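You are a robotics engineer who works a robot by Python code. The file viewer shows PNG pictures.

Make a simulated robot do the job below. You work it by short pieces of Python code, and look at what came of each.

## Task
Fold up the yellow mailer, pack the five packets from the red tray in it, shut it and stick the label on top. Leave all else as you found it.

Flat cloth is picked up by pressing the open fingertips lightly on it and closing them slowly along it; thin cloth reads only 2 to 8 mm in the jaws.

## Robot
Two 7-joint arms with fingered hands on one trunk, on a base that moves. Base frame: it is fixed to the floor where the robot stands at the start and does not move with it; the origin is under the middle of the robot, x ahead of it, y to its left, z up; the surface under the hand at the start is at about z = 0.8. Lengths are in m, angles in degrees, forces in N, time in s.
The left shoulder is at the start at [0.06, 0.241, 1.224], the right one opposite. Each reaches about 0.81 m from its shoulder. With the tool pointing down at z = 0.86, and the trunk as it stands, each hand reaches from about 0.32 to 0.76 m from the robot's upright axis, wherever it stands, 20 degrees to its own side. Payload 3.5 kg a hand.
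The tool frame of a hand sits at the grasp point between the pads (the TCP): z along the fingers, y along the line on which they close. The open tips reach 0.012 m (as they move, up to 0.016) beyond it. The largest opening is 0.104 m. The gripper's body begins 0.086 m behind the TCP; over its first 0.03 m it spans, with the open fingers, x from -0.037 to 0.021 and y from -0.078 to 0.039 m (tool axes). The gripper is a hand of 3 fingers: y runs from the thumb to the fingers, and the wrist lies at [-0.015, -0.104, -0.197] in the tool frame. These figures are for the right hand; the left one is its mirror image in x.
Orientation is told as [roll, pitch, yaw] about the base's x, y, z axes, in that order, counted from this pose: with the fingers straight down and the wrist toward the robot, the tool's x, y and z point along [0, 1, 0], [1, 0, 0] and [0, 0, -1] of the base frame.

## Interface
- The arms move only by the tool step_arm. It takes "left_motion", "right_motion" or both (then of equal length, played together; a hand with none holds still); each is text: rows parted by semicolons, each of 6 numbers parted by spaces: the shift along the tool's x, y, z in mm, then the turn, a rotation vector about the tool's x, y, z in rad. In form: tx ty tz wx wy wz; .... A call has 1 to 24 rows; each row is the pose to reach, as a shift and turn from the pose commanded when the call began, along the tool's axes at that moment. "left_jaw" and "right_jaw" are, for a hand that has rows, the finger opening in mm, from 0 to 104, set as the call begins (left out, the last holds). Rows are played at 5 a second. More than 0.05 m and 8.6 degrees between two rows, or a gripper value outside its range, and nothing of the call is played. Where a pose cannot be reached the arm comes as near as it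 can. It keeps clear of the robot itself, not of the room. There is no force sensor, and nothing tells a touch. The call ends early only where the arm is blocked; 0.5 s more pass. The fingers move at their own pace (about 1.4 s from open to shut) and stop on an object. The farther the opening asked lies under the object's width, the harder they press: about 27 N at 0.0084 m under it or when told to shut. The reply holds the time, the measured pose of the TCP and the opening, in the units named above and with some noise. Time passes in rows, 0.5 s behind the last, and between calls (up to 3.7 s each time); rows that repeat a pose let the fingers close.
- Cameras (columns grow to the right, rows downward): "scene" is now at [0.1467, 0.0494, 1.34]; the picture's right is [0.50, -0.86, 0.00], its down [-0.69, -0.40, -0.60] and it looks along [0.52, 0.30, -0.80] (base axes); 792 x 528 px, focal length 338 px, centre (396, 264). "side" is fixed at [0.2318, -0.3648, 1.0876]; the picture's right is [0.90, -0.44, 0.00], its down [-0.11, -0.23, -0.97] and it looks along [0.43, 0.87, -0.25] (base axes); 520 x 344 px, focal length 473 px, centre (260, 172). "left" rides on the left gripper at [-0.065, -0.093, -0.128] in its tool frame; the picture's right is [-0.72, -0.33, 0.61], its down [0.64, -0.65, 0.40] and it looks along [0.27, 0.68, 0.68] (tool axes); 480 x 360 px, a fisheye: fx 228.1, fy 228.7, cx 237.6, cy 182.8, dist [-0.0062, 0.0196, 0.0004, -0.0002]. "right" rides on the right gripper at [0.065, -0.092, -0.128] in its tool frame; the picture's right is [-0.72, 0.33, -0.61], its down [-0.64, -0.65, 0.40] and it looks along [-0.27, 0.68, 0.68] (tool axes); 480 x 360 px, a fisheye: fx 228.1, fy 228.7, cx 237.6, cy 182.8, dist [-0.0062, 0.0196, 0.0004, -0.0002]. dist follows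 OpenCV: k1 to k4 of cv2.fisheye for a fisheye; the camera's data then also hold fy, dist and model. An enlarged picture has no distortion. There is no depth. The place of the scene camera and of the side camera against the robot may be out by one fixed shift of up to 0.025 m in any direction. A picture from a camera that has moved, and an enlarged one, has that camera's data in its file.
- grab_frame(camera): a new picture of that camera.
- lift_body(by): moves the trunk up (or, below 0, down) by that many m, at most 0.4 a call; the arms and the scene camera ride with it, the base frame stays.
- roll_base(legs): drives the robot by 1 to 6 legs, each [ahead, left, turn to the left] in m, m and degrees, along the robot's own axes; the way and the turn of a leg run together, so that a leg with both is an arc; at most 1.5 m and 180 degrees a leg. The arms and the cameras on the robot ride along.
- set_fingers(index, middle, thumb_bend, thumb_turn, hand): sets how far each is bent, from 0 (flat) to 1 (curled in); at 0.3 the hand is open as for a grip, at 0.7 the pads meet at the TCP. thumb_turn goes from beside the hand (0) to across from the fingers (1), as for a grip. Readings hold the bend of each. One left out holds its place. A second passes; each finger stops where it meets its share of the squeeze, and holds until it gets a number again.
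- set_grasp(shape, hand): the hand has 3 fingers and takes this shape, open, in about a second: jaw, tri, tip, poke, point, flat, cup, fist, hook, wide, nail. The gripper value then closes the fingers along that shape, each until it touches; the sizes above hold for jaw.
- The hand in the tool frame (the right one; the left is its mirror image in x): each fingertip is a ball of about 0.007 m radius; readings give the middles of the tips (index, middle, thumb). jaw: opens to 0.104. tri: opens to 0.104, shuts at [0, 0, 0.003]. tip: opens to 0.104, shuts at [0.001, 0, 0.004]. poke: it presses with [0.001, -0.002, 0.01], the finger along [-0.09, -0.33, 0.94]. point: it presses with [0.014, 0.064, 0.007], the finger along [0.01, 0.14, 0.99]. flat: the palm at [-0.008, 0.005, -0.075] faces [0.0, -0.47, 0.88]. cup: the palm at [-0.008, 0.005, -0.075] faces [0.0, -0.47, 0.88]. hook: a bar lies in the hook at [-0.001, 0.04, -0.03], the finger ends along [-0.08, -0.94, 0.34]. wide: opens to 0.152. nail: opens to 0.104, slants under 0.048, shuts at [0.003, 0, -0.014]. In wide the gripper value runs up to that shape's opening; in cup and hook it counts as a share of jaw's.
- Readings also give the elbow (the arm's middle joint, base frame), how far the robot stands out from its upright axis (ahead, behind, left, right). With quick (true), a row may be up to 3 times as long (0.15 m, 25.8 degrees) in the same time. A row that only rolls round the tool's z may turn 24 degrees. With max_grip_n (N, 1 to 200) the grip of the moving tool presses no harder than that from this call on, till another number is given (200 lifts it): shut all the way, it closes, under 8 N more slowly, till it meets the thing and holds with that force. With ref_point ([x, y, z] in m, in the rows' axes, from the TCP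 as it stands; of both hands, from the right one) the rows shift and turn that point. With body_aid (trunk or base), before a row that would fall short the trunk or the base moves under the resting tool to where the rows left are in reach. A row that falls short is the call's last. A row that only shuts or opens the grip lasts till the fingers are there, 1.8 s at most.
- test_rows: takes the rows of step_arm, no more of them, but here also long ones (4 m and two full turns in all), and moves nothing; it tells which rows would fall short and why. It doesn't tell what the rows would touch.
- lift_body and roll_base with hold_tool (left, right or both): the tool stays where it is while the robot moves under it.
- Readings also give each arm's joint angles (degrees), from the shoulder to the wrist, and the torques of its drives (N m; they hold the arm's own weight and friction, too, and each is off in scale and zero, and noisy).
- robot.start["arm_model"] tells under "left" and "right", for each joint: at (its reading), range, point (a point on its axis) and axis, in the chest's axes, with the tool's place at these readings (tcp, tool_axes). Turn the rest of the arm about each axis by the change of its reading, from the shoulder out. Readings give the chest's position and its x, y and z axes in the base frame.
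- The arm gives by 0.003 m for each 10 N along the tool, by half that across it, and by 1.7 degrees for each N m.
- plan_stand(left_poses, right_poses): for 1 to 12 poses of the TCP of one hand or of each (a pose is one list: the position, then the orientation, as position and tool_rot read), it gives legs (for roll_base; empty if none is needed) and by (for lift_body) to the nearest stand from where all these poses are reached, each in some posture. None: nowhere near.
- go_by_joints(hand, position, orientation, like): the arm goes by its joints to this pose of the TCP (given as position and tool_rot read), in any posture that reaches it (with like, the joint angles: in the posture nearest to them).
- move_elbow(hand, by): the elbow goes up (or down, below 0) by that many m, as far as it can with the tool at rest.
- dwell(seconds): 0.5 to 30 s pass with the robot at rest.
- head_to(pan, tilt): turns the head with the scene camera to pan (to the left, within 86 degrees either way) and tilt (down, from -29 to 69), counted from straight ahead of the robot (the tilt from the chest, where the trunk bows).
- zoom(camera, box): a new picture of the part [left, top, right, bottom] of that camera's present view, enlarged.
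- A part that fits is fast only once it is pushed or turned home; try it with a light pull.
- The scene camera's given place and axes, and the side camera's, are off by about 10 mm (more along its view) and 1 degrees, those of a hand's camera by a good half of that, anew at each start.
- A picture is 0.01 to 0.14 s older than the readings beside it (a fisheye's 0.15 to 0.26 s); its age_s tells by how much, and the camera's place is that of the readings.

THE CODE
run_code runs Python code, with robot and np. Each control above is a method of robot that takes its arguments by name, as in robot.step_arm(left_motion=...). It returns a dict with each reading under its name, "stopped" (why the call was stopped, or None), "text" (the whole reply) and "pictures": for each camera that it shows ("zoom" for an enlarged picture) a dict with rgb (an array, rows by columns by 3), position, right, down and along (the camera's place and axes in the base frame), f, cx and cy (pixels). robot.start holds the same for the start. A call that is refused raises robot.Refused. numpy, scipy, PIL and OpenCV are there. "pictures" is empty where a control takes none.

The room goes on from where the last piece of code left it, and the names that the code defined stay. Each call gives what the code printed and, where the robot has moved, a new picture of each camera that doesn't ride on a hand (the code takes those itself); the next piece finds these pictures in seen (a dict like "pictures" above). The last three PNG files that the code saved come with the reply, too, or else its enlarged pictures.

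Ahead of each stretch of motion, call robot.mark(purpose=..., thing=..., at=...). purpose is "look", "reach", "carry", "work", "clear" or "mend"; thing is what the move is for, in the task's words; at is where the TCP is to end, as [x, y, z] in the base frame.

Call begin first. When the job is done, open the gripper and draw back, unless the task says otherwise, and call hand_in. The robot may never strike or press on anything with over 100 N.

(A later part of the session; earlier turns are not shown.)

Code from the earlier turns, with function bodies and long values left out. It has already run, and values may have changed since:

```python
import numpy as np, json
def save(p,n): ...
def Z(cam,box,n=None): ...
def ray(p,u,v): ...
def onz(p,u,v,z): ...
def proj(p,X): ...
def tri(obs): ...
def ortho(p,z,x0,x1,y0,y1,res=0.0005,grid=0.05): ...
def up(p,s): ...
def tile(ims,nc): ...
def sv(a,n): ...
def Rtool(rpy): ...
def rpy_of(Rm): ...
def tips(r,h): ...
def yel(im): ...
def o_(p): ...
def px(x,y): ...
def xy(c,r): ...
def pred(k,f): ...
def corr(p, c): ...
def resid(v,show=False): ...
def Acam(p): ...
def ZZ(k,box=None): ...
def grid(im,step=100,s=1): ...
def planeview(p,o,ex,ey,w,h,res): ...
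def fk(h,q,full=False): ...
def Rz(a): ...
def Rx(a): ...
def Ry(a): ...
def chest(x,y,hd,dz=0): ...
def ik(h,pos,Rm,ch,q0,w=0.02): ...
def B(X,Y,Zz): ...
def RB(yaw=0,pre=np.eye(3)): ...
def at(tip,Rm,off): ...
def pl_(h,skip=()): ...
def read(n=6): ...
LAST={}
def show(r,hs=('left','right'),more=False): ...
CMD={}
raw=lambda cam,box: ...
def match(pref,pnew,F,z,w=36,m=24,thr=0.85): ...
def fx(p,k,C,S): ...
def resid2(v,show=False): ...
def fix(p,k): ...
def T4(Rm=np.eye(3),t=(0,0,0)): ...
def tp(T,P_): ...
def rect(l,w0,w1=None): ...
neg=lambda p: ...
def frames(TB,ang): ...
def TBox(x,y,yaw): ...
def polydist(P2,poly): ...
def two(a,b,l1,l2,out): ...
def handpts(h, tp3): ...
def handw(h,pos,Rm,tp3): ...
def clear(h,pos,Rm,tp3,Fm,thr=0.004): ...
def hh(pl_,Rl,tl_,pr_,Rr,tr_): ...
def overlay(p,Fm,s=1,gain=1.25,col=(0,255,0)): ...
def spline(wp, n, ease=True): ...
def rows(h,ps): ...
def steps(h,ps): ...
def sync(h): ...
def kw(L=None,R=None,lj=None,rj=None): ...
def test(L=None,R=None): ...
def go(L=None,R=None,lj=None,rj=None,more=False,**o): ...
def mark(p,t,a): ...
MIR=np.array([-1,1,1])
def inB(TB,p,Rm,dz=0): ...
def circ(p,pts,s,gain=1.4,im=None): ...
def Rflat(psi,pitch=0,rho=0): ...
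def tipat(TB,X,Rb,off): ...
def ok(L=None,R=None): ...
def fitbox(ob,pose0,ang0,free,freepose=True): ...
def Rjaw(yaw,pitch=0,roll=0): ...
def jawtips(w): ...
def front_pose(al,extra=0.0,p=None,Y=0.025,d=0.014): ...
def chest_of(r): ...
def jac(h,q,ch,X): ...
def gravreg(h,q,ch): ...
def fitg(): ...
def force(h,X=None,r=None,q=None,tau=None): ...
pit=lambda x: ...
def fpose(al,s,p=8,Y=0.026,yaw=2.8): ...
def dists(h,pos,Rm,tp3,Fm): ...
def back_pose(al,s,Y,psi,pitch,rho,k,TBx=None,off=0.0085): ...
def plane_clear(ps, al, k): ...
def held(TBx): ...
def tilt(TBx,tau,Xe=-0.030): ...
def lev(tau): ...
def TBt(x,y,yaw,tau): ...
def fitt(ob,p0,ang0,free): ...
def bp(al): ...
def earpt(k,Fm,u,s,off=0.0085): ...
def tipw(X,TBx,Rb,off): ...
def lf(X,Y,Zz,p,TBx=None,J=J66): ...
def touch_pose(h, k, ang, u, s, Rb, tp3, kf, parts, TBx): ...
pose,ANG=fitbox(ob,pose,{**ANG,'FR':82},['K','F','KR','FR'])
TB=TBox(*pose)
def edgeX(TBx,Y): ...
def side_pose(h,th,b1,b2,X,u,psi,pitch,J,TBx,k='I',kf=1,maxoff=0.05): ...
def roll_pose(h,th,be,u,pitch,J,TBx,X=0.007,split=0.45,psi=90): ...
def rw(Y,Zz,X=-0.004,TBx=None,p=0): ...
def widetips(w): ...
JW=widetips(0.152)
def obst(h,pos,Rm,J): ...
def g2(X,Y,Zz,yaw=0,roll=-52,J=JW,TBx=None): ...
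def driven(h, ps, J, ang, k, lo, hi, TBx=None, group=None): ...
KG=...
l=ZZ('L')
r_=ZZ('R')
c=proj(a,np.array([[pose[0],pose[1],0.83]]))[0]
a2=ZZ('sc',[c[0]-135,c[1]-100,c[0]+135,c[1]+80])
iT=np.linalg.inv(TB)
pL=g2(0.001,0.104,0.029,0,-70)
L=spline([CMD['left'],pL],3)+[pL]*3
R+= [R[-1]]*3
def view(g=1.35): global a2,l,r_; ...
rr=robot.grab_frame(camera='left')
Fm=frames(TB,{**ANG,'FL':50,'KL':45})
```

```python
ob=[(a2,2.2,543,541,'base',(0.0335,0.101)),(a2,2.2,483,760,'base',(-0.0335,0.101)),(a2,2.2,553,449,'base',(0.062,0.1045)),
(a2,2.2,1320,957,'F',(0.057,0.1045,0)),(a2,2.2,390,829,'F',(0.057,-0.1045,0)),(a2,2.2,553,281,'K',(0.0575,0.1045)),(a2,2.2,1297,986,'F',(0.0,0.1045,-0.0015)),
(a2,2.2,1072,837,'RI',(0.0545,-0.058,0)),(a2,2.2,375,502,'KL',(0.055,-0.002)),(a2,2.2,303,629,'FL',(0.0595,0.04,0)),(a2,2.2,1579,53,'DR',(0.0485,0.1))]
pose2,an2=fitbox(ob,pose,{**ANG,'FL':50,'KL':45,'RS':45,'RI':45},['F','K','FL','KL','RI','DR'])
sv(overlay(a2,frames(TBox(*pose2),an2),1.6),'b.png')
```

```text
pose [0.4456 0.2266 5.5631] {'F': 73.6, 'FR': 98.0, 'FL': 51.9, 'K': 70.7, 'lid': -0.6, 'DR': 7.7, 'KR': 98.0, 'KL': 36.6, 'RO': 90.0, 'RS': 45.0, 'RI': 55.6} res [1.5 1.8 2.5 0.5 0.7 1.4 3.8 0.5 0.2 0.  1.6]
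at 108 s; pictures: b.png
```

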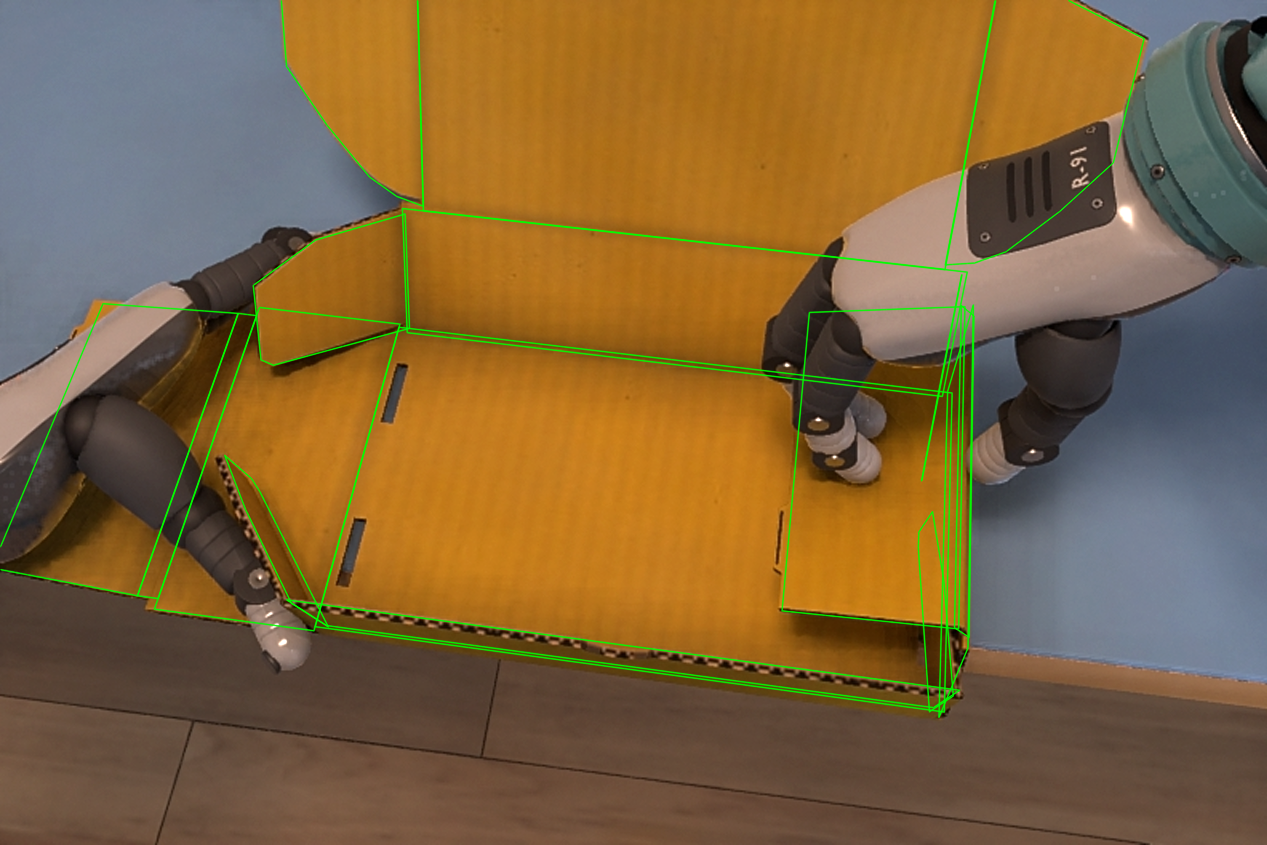

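```python
pose=pose2; ANG.update(an2); TB=TBox(*pose); iT=np.linalg.inv(TB)
def bt(h,r=None): return np.round(np.array([tp(np.linalg.inv(TB),x) for x in tips(r or LAST,h)])*1000,1)
def rthumb(Y,Zz,p,w,X=-0.004,TBx=None): return tipat(TB if TBx is None else TBx,(X,Y,Zz),Rjaw(90,p),jawtips(w)[2])
pR=rthumb(-0.1160,0.0490,23,0.036)
J=jawtips(0.036)
print(np.round(np.array([tp(iT,pR[0]+pR[1]@j) for j in J])*1000,1), clear('right',*pR,J,frames(TB,{**ANG,'RS':15,'RI':85}),0.003))
mid=rthumb(-0.121,0.060,11,0.036)
R=spline([CMD['right'],mid,pR],4); 
pL=g2(0.0,0.099,0.030,0,-70)
L=[CMD['left']]*3+spline([CMD['left'],pL],4)+[pL]*2
R+= [R[-1]]*(len(L)-len(R))
print(ok(L,R), test(L,R) if False else '')
for p_ in R[:4]: print(np.round(np.array([tp(iT,p_[0]+p_[1]@j) for j in J])*1000,1).tolist())
```

```text
[[ -10.   -68.7   68.5]
 [   7.   -68.4   67.8]
 [  -4.  -116.    49. ]] ['RO/thumb:-1', 'RI/index:1', 'RI/middle:0']
True 
[[-10.8, -66.9, 68.9], [6.2, -66.8, 68.1], [-4.6, -118.0, 65.9]]
[[-10.0, -70.7, 69.3], [7.0, -70.5, 68.5], [-4.0, -120.9, 59.6]]
[[-10.0, -70.2, 69.0], [7.0, -70.0, 68.2], [-4.0, -118.8, 52.7]]
[[-10.0, -68.7, 68.5], [7.0, -68.4, 67.8], [-4.0, -116.0, 49.0]]
at 108 s; pictures: scene, side
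```

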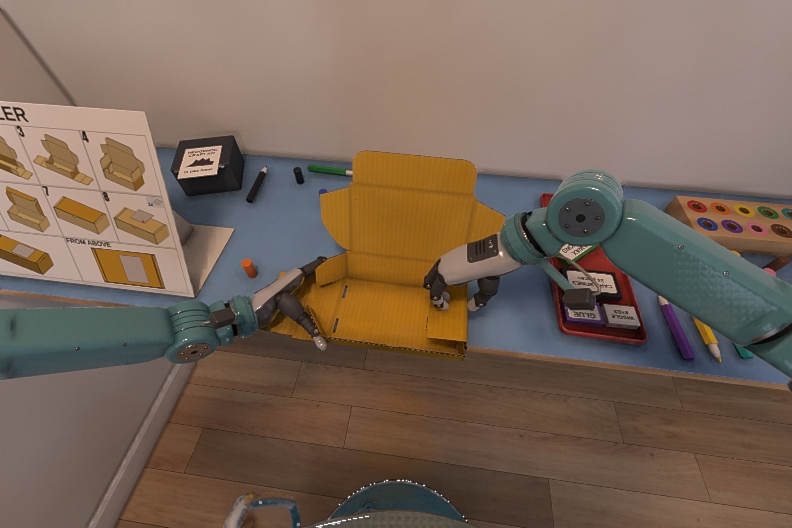

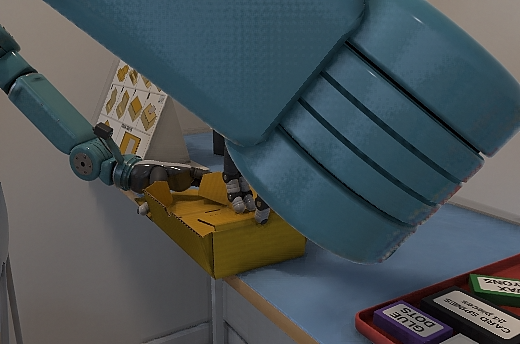

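```python
mark('work','front and back walls of the yellow mailer',pL[0])
r=go(L,R,lj=132,rj=36,max_grip_n=12)
print(bt('left'),bt('right'),force('left'),force('right'))
view()
```

```text
t 109.5 stopped: None
left: p[0.438, 0.3168, 0.8211] r[-70.0, 0.1, 5.9] w0.1451 b[0.19, 0.2, 0.0, 1.0] q[53.5, 49.5, -101.0, 88.1, 52.0, 25.5, 80.7] dev mm [ 0.3  3.  -2. ] deg [-0.   0.1  0.3]
right: p[0.4516, 0.1306, 0.863] r[-0.2, -22.4, 95.8] w0.038 b[0.58, 0.56, 0.55, 1.0] q[33.3, 40.5, -45.8, 100.8, 95.2, -52.4, -60.3] dev mm [ 1.  -3.   0.5] deg [-0.6 -0.2  0.2]
[[ 78.6  99.4  28. ]
 [ 78.  103.5  12.8]
 [-77.3 100.7  23.4]] [[  -9.6  -72.9   67.6]
 [   7.5  -71.6   69. ]
 [  -3.2 -120.8   49.3]] [-0.6  5.8 -0.6] [ 0.3 -5.3  3.8]
at 110 s; pictures: scene, side, a.png, b.png
```

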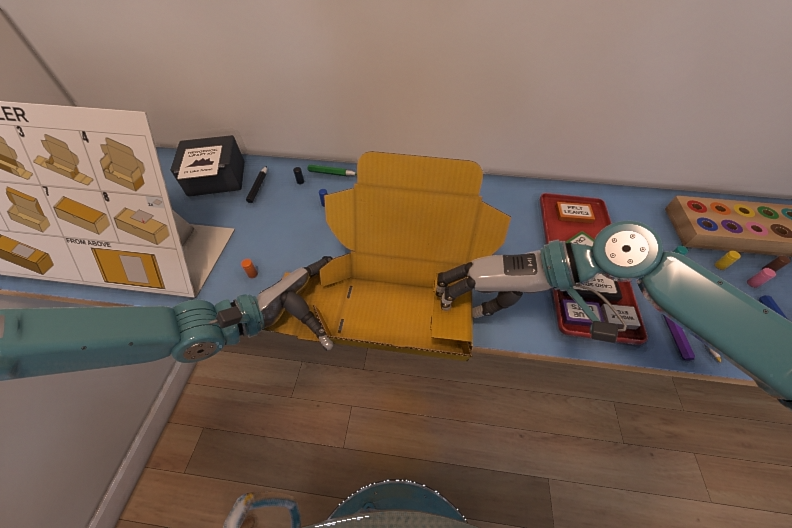

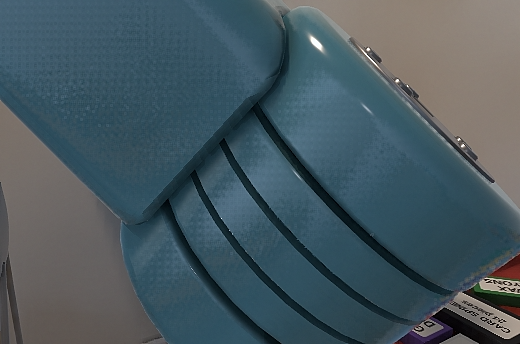

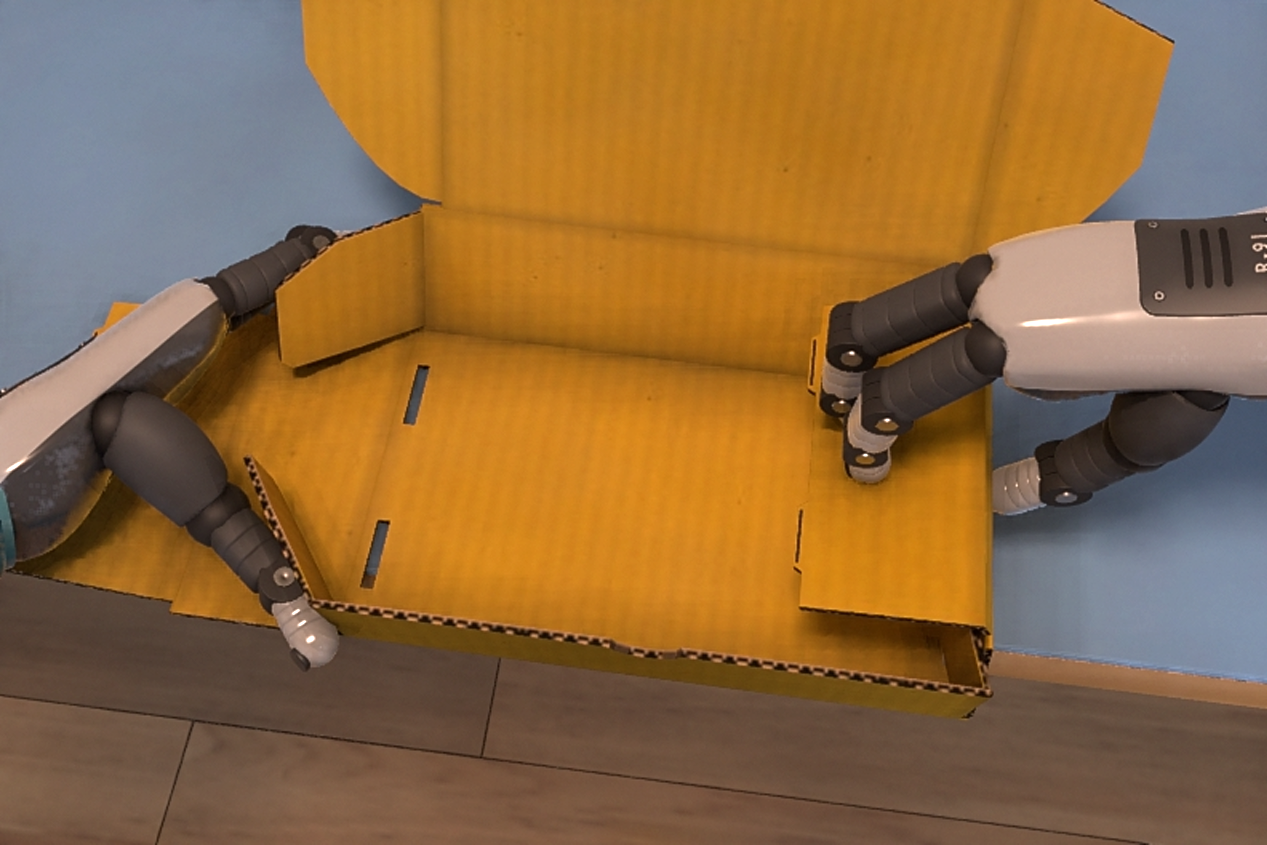

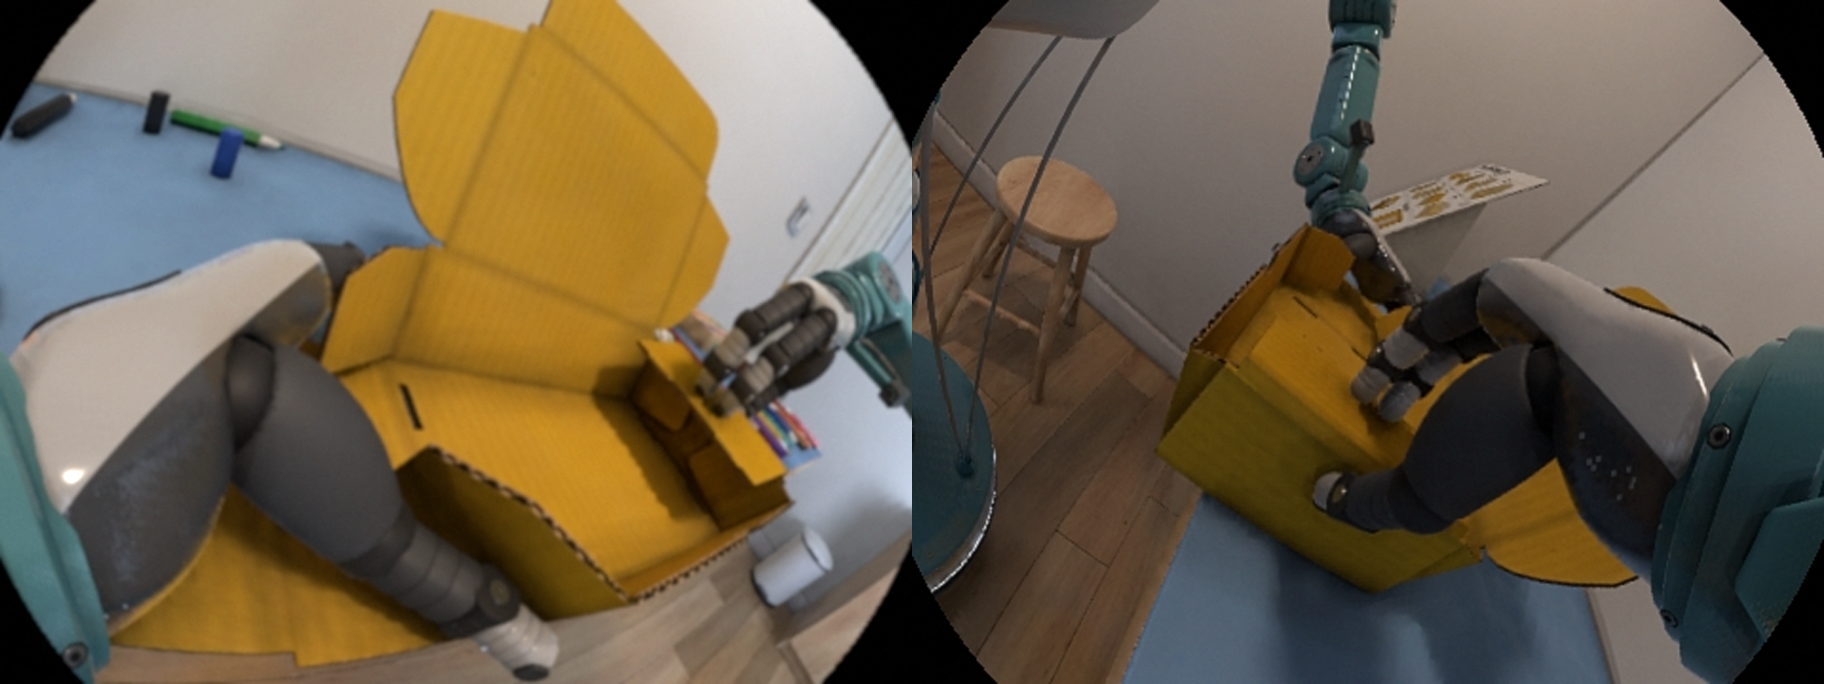

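```python
z1=ZZ('sc',[425,315,500,365]); z2=ZZ('sc',[290,305,365,355]); z3=ZZ('R',[70,150,220,270]); z4=ZZ('L',[310,165,440,290])
def G(p,s=1,g=1.5): return np.clip(up(p,s)*float(g),0,255).astype('uint8')
sv(tile([G(z1,1.2),G(z2,1.2)],2),'a.png'); sv(tile([G(z3,2,2.0),G(z4,2,2.0)],2),'b.png')
sv(grid(G(a2,2.2,1.35)),'c.png')
```

```text
at 110 s; pictures: a.png, b.png, c.png
```

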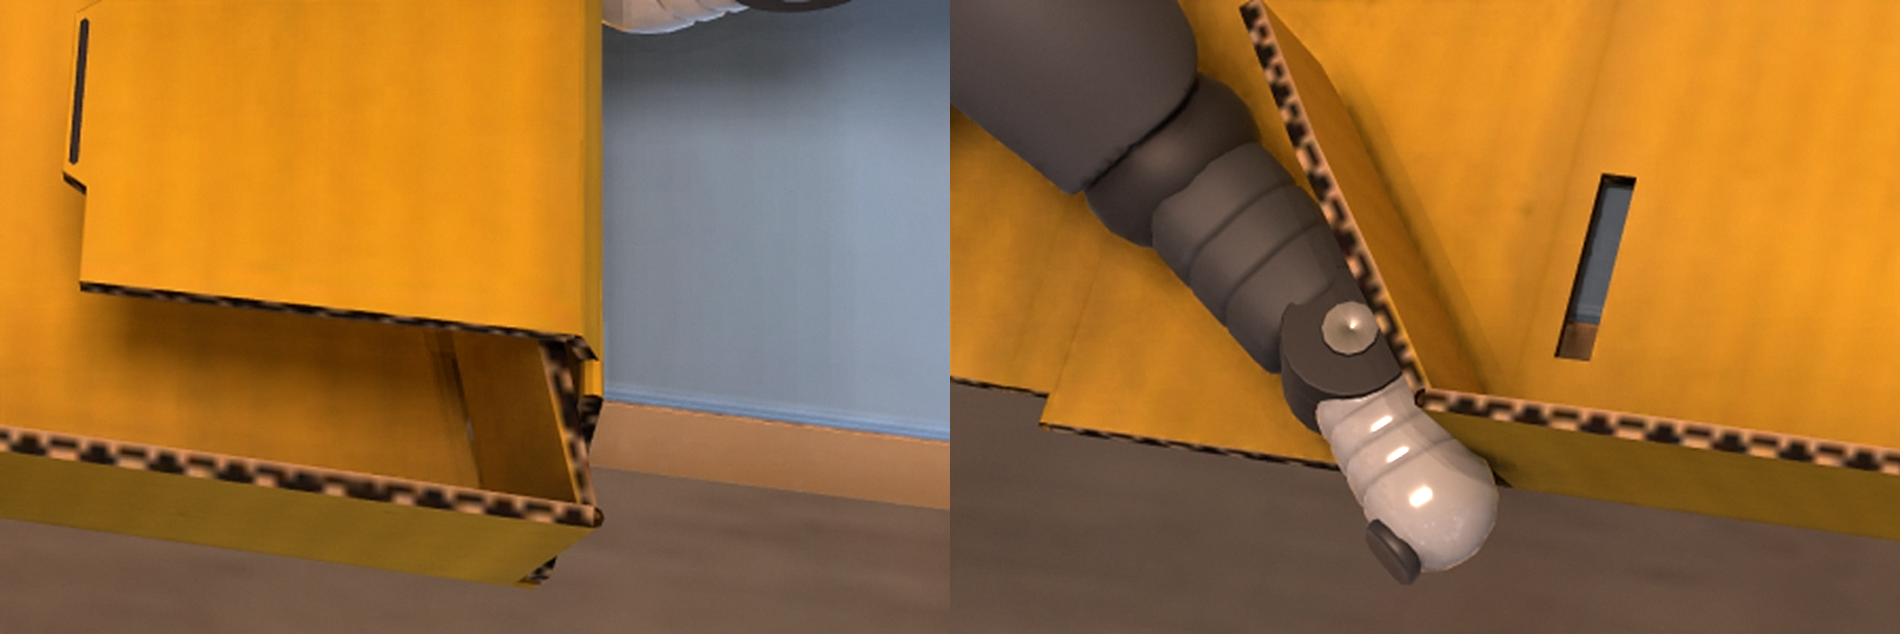

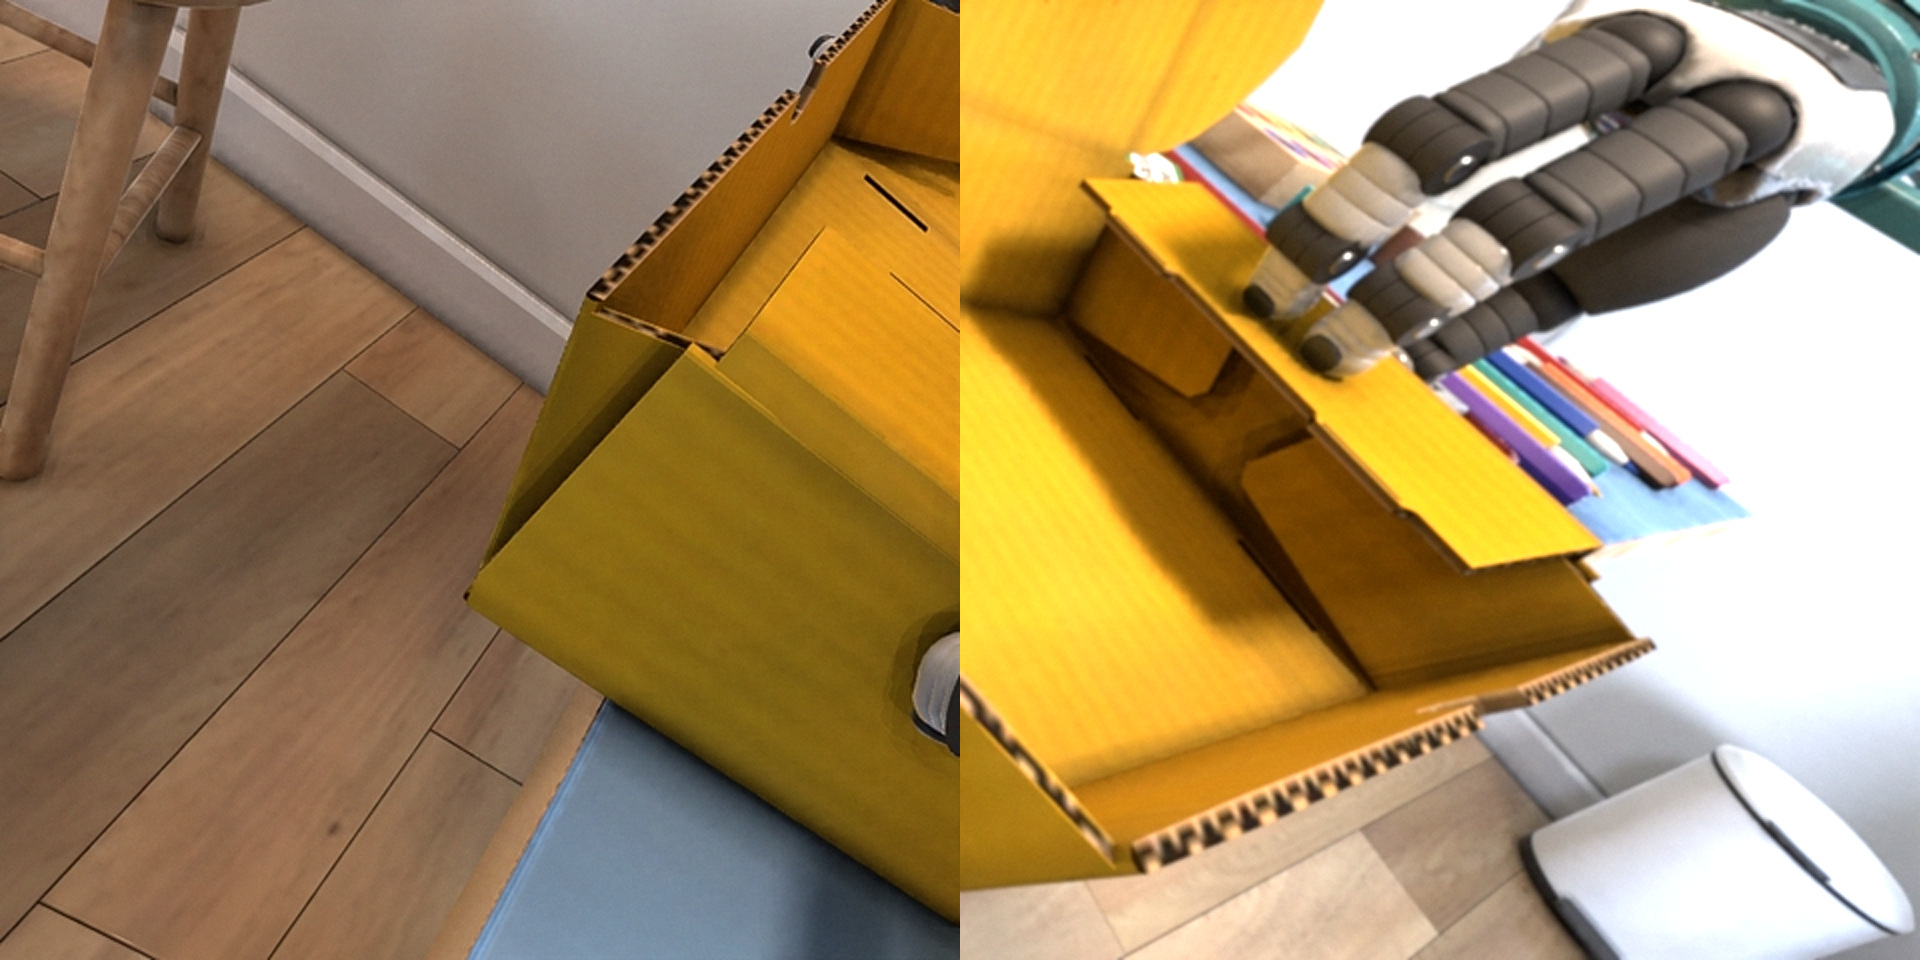

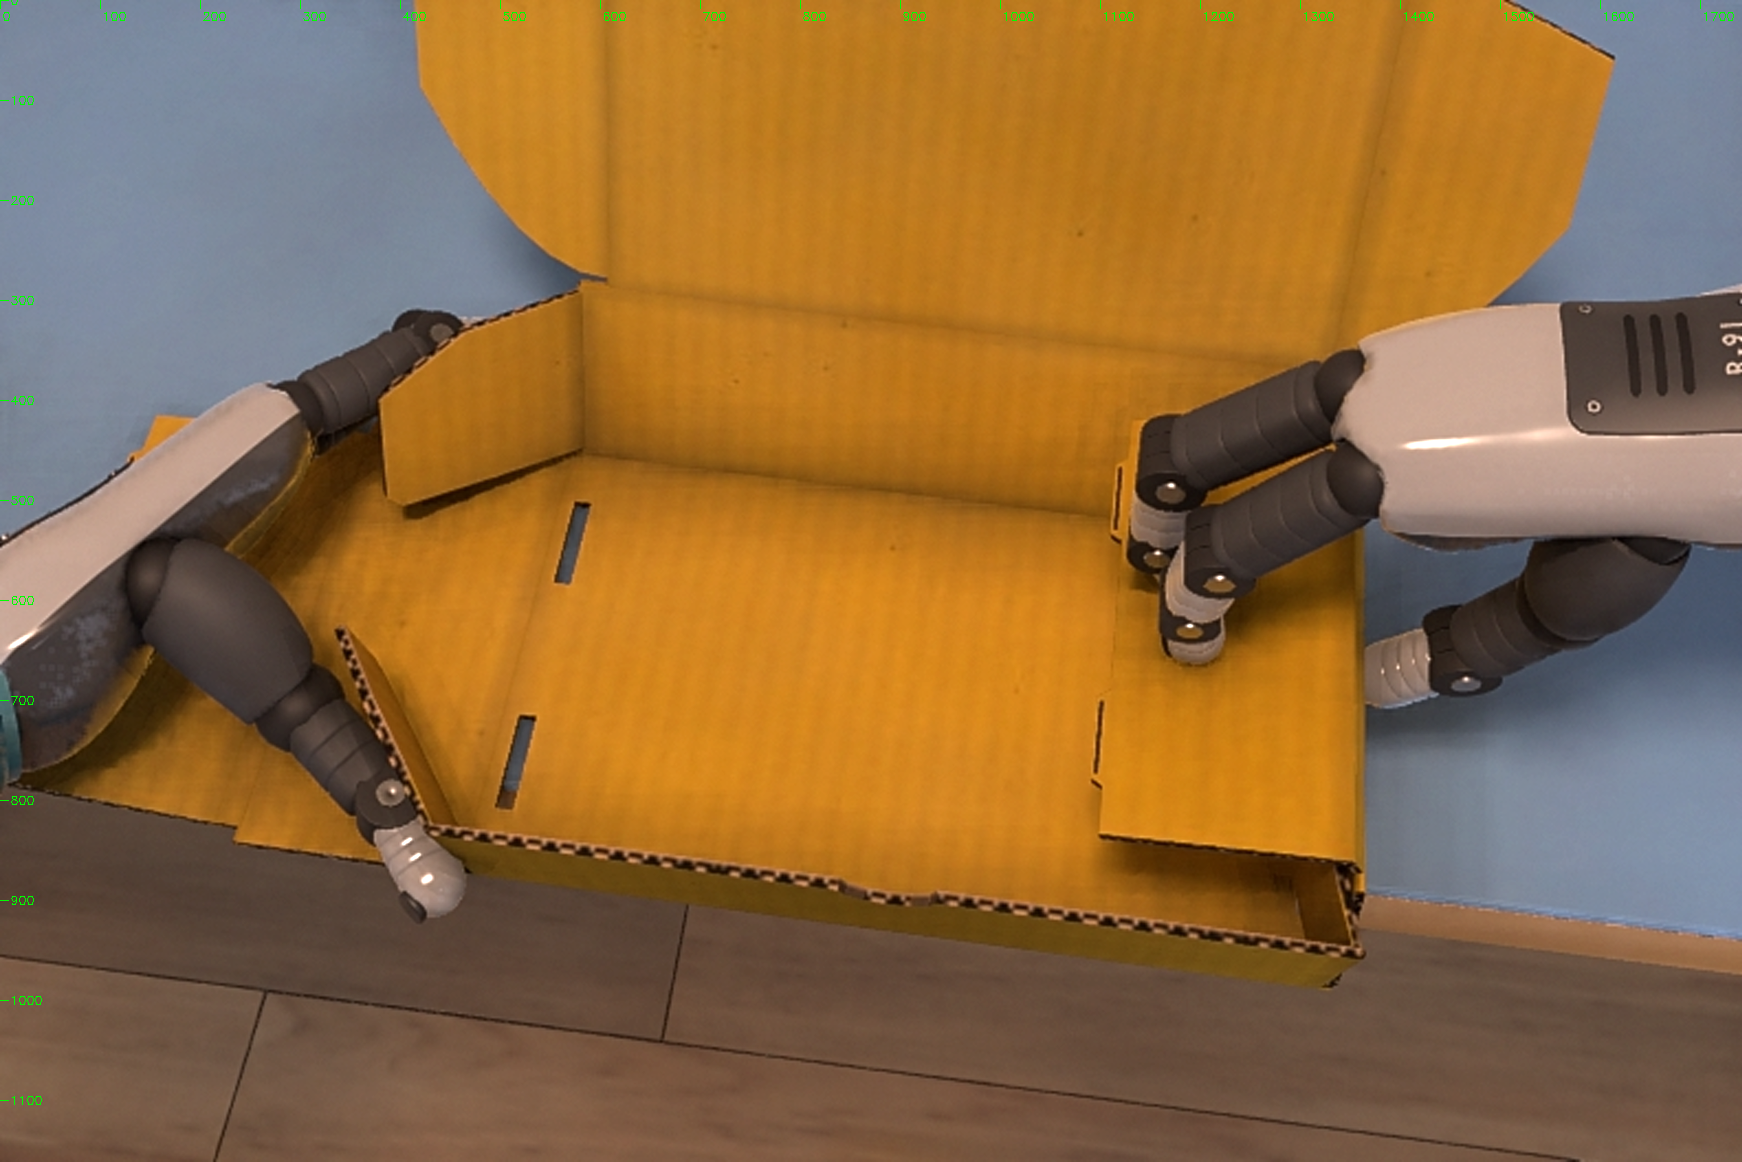

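```python
mark('work','front and back walls of the yellow mailer',CMD['left'][0])
r=go([CMD['left']]*3,None,lj=124,max_grip_n=22)
print(bt('left'),bt('right'),force('left'),force('right'))
view()
```

```text
t 110.4 stopped: None
left: p[0.4378, 0.3164, 0.8209] r[-69.9, 0.1, 5.8] w0.1426 b[0.19, 0.2, 0.0, 1.0] q[53.4, 49.5, -100.9, 88.1, 52.0, 25.6, 80.5] dev mm [ 0.1  2.6 -2.2] deg [0.1 0.1 0.2]
right: p[0.4516, 0.1305, 0.863] r[-0.1, -22.4, 95.8] w0.0373 b[0.58, 0.56, 0.55, 1.0] q[33.3, 40.5, -45.7, 100.7, 95.3, -52.5, -60.5] dev mm [ 1.  -3.1  0.5] deg [-0.6 -0.2  0.2]
[[ 78.4  98.9  27.8]
 [ 77.8 103.   12.6]
 [-78.7 100.   23.1]] [[  -9.6  -73.    67.6]
 [   7.5  -71.7   68.9]
 [  -3.2 -120.9   49.3]] [-0.3  6.3 -0.7] [ 0.3 -5.9  3.9]
at 110 s; pictures: scene, side, a.png, b.png
```

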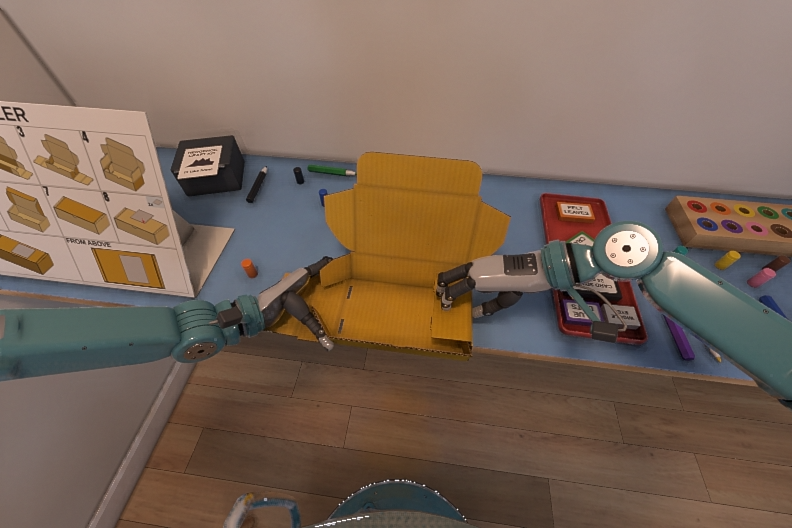

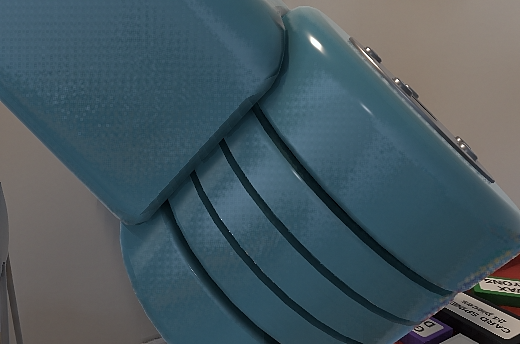

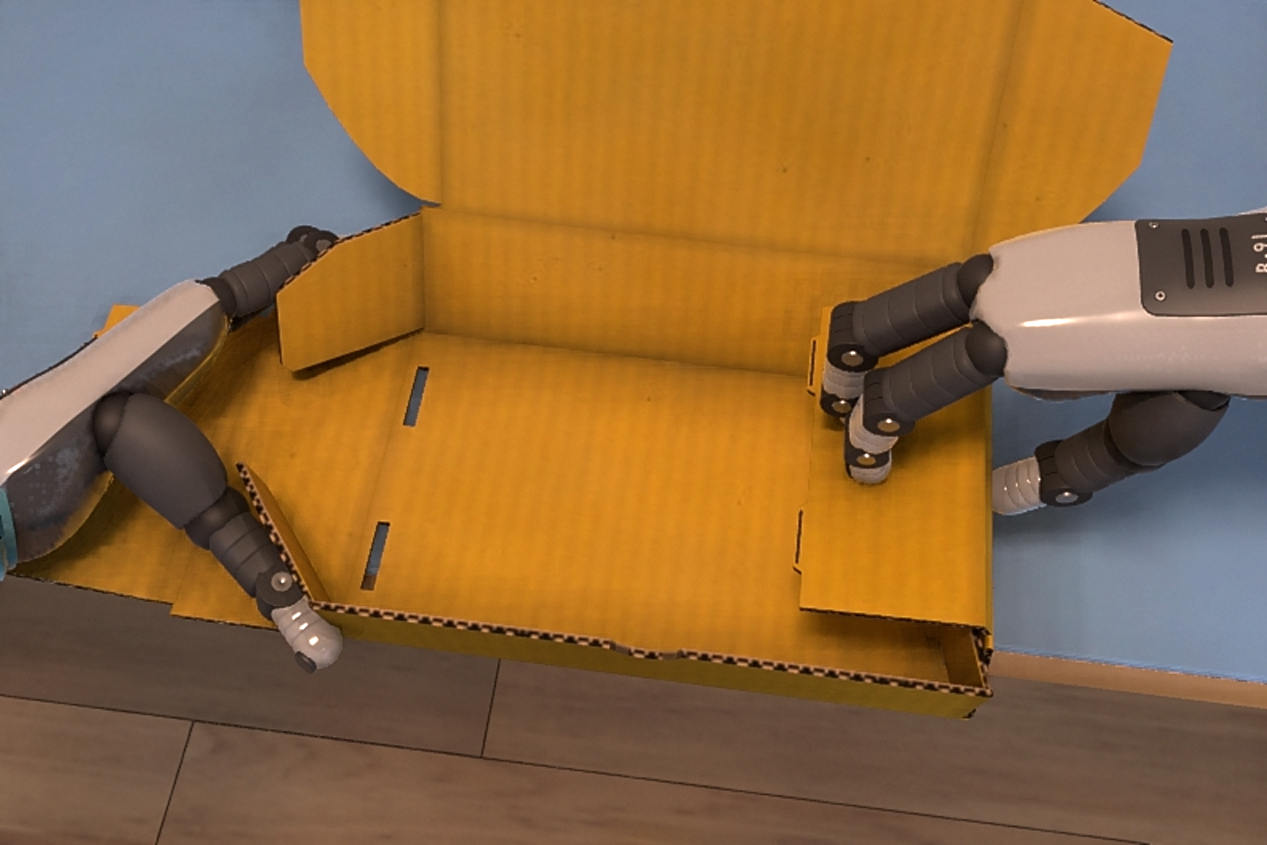

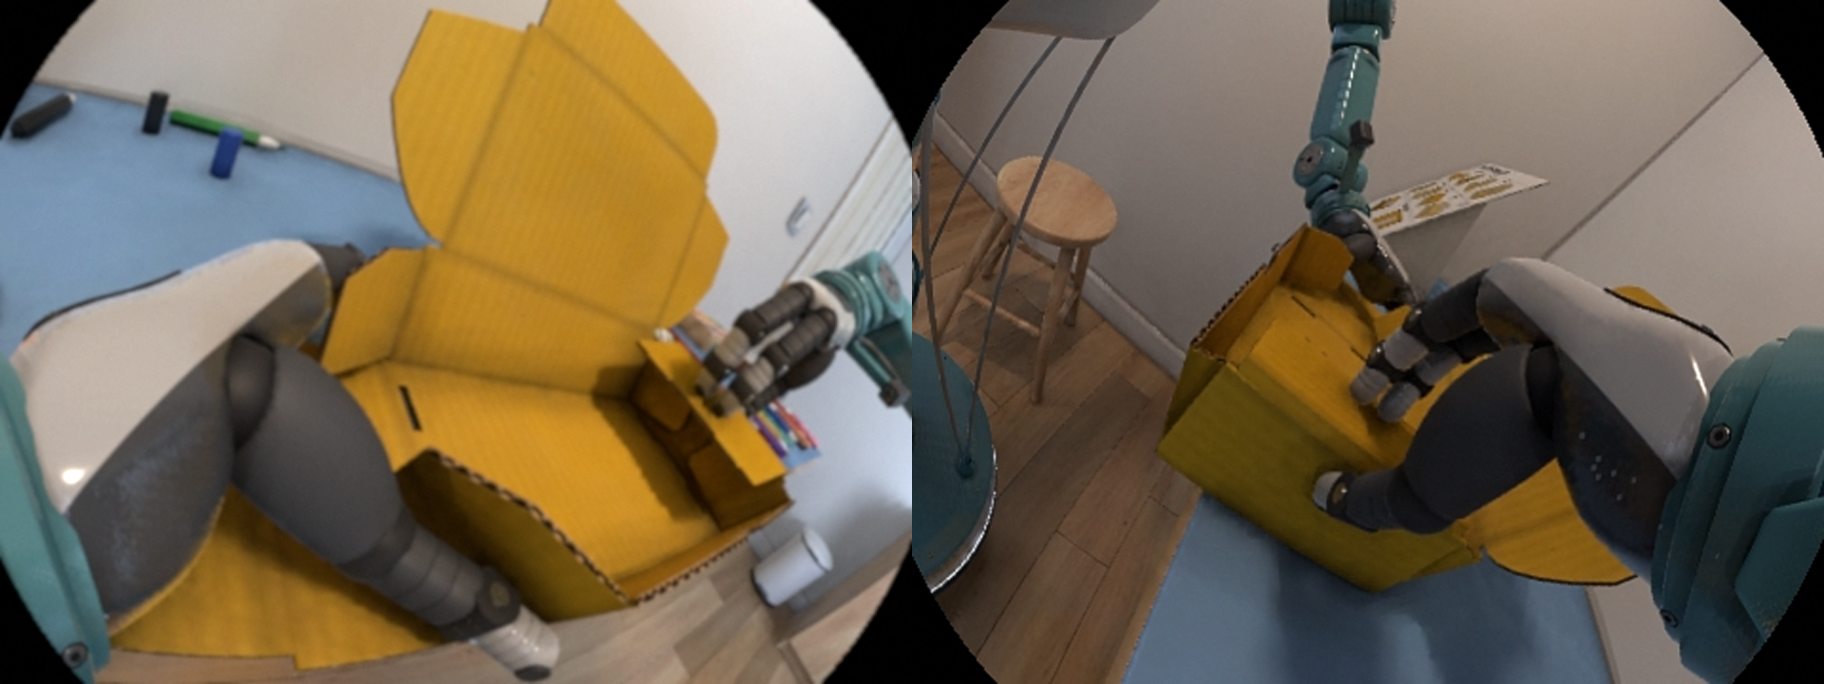

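```python
pR=rthumb(-0.1265,0.052,23,0.036)
R=spline([CMD['right'],pR],3)+[pR]
mark('work','right side wall of the yellow mailer',pR[0])
r=go(None,R)
print(bt('left'),bt('right'),force('left'),force('right'))
view()
```

```text
t 111.7 stopped: None
left: p[0.4368, 0.3143, 0.8214] r[-70.0, 0.1, 5.8] w0.1416 b[0.2, 0.2, 0.0, 1.0] q[53.2, 49.3, -100.6, 88.4, 52.3, 25.2, 80.1] dev mm [-0.9  0.5 -1.7] deg [-0.   0.1  0.2]
right: p[0.4508, 0.1217, 0.865] r[-0.1, -22.7, 95.7] w0.0366 b[0.57, 0.55, 0.56, 1.0] q[32.6, 41.8, -44.8, 101.2, 96.8, -52.8, -61.6] dev mm [-0.8 -1.4 -0.5] deg [-0.3 -0.1  0.1]
[[ 76.4  95.   29. ]
 [ 76.2  99.9  13. ]
 [-78.2  97.4  24.5]] [[ -11.2  -81.7   69.7]
 [   6.6  -78.4   70.5]
 [  -5.3 -128.8   52.4]] [ 0.5  1.1 -0.6] [-0.  -1.2  0.2]
at 112 s; pictures: scene, side, a.png, b.png
```

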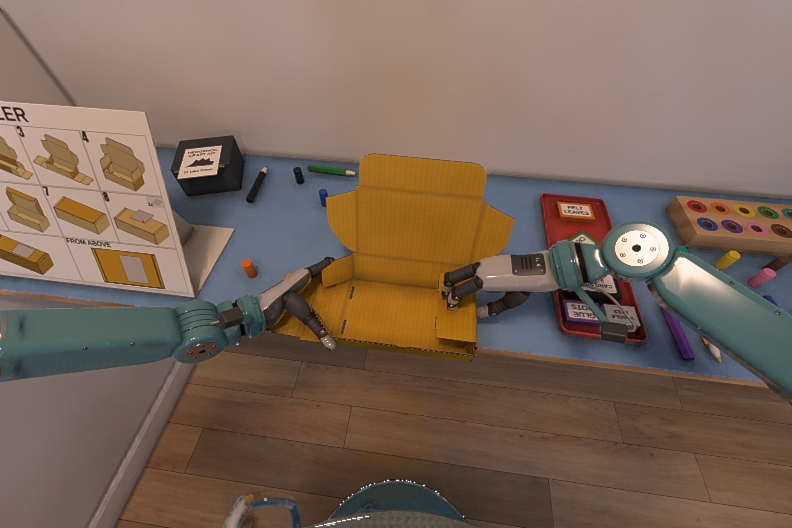

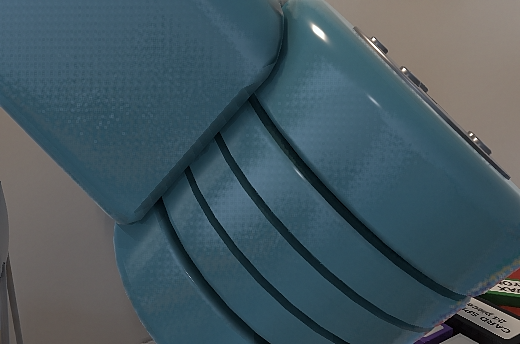

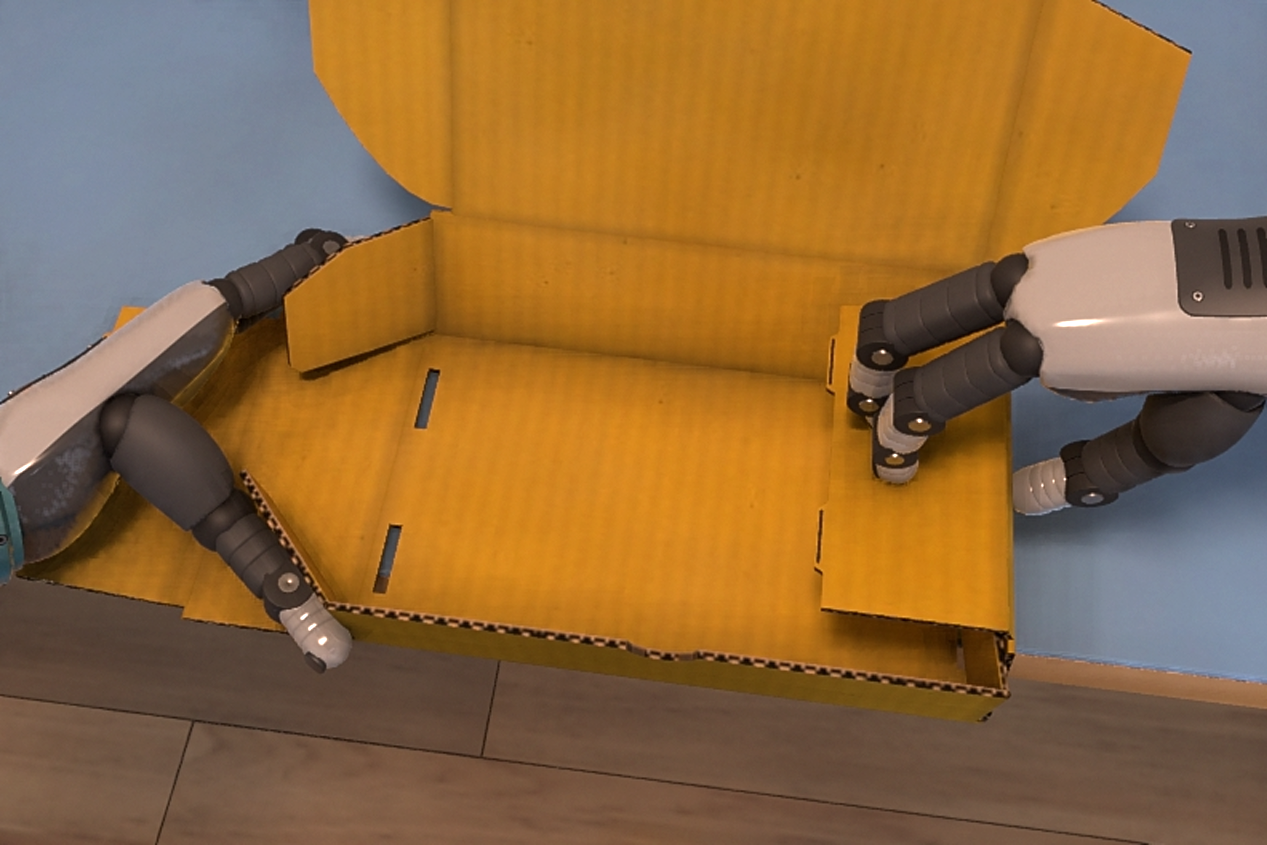

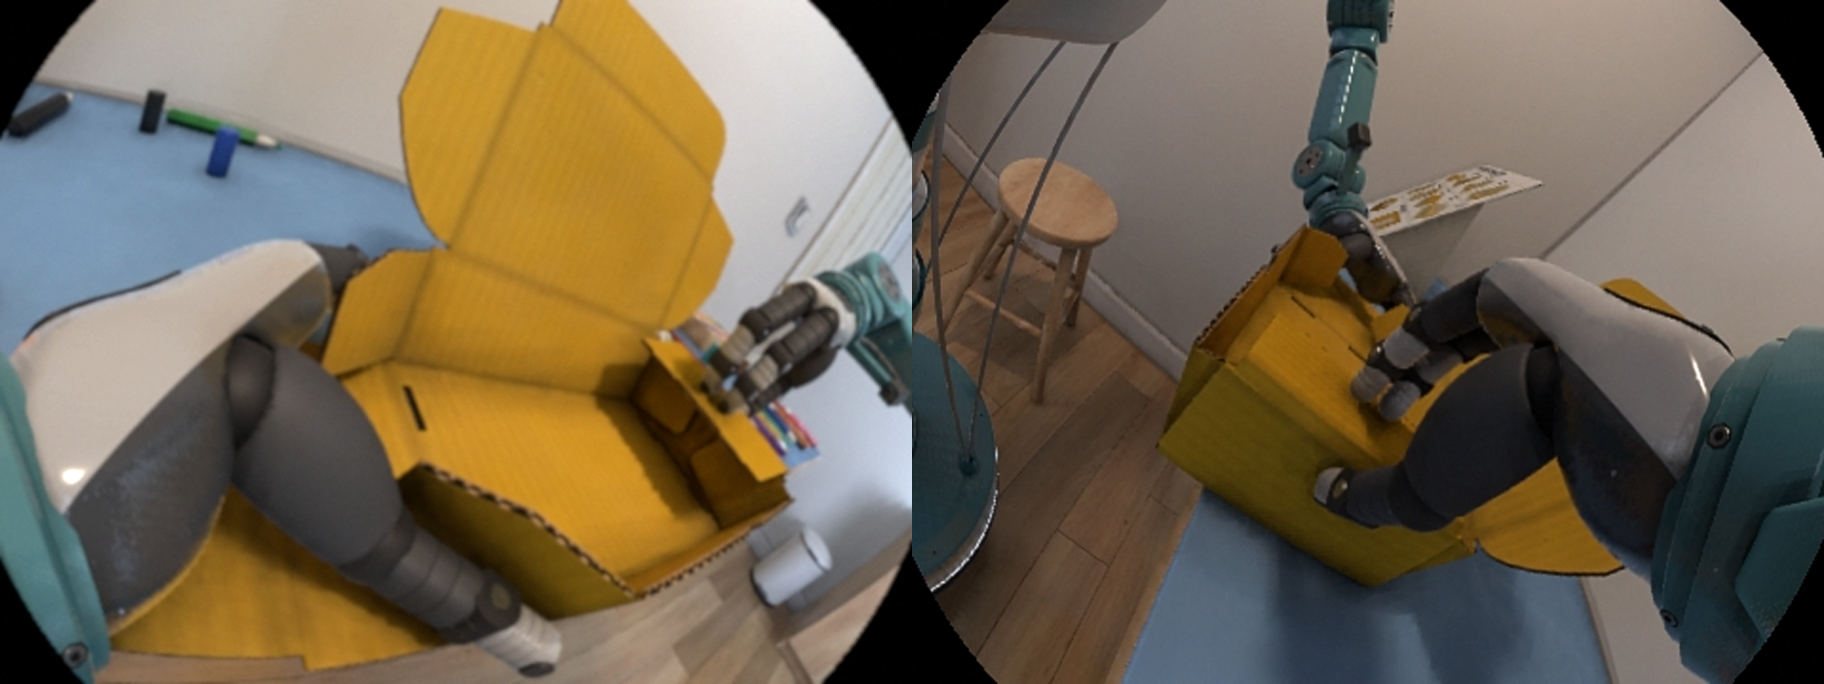

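```python
print(r['text'])
z1=ZZ('sc',[295,235,370,285]); z2=ZZ('sc',[295,305,370,355]); z3=ZZ('L',[130,100,290,220]); z4=ZZ('L',[210,230,370,350])
sv(tile([G(z1,1.2),G(z2,1.2)],2),'a.png'); sv(tile([G(z3,1.9,1.6),G(z4,1.9,1.8)],2),'b.png')
sv(grid(G(a2,2.2,1.35)),'c.png')
```

```text
t: 111.7
left_position: [0.4368, 0.3143, 0.8214]
left_tool_rot: [-70.0, 0.1, 5.8]
left_gripper_width: 0.1416
left_shape: wide
left_bend: [0.2, 0.2, 0.0, 1.0]
left_fingertips: [[-0.0055, 0.0766, -0.009], [0.0112, 0.0765, -0.0081], [0.0, -0.0779, -0.0102]]
left_joint angles: [53.2, 49.3, -100.6, 88.4, 52.3, 25.2, 80.1]
left_joint torques: [8.51, 2.67, 4.58, 3.02, -0.03, 1.04, -0.11]
left_elbow: [0.1546, 0.6151, 1.0707]
right_position: [0.4508, 0.1217, 0.865]
right_tool_rot: [-0.1, -22.7, 95.7]
right_gripper_width: 0.0366
right_shape: jaw
right_bend: [0.57, 0.55, 0.56, 1.0]
right_fingertips: [[0.0062, 0.0234, 0.0041], [-0.0116, 0.0267, 0.0047], [0.0004, -0.0267, 0.0019]]
right_joint angles: [32.6, 41.8, -44.8, 101.2, 96.8, -52.8, -61.6]
right_joint torques: [11.38, 3.98, 4.21, 4.21, 0.63, 0.37, 0.24]
right_elbow: [0.2931, -0.2534, 1.0223]
right joints allow a turn about the tool's z of: [140.0, -160.0]
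trunk travel left (down, up): [-0.32, 0.434]
robot x, y, heading: [0.0282, 0.1278, 11.0]
stands out: [0.528, 0.24, 0.52, 0.504]
chest position: [0.0698, 0.1373, 1.2258]
chest axes: [[0.9752, 0.1911, -0.1121], [-0.1923, 0.9813, 0.0], [0.11, 0.0216, 0.9937]]
head pan, tilt: [2.1, 53.9]
at 112 s; pictures: a.png, b.png, c.png
```

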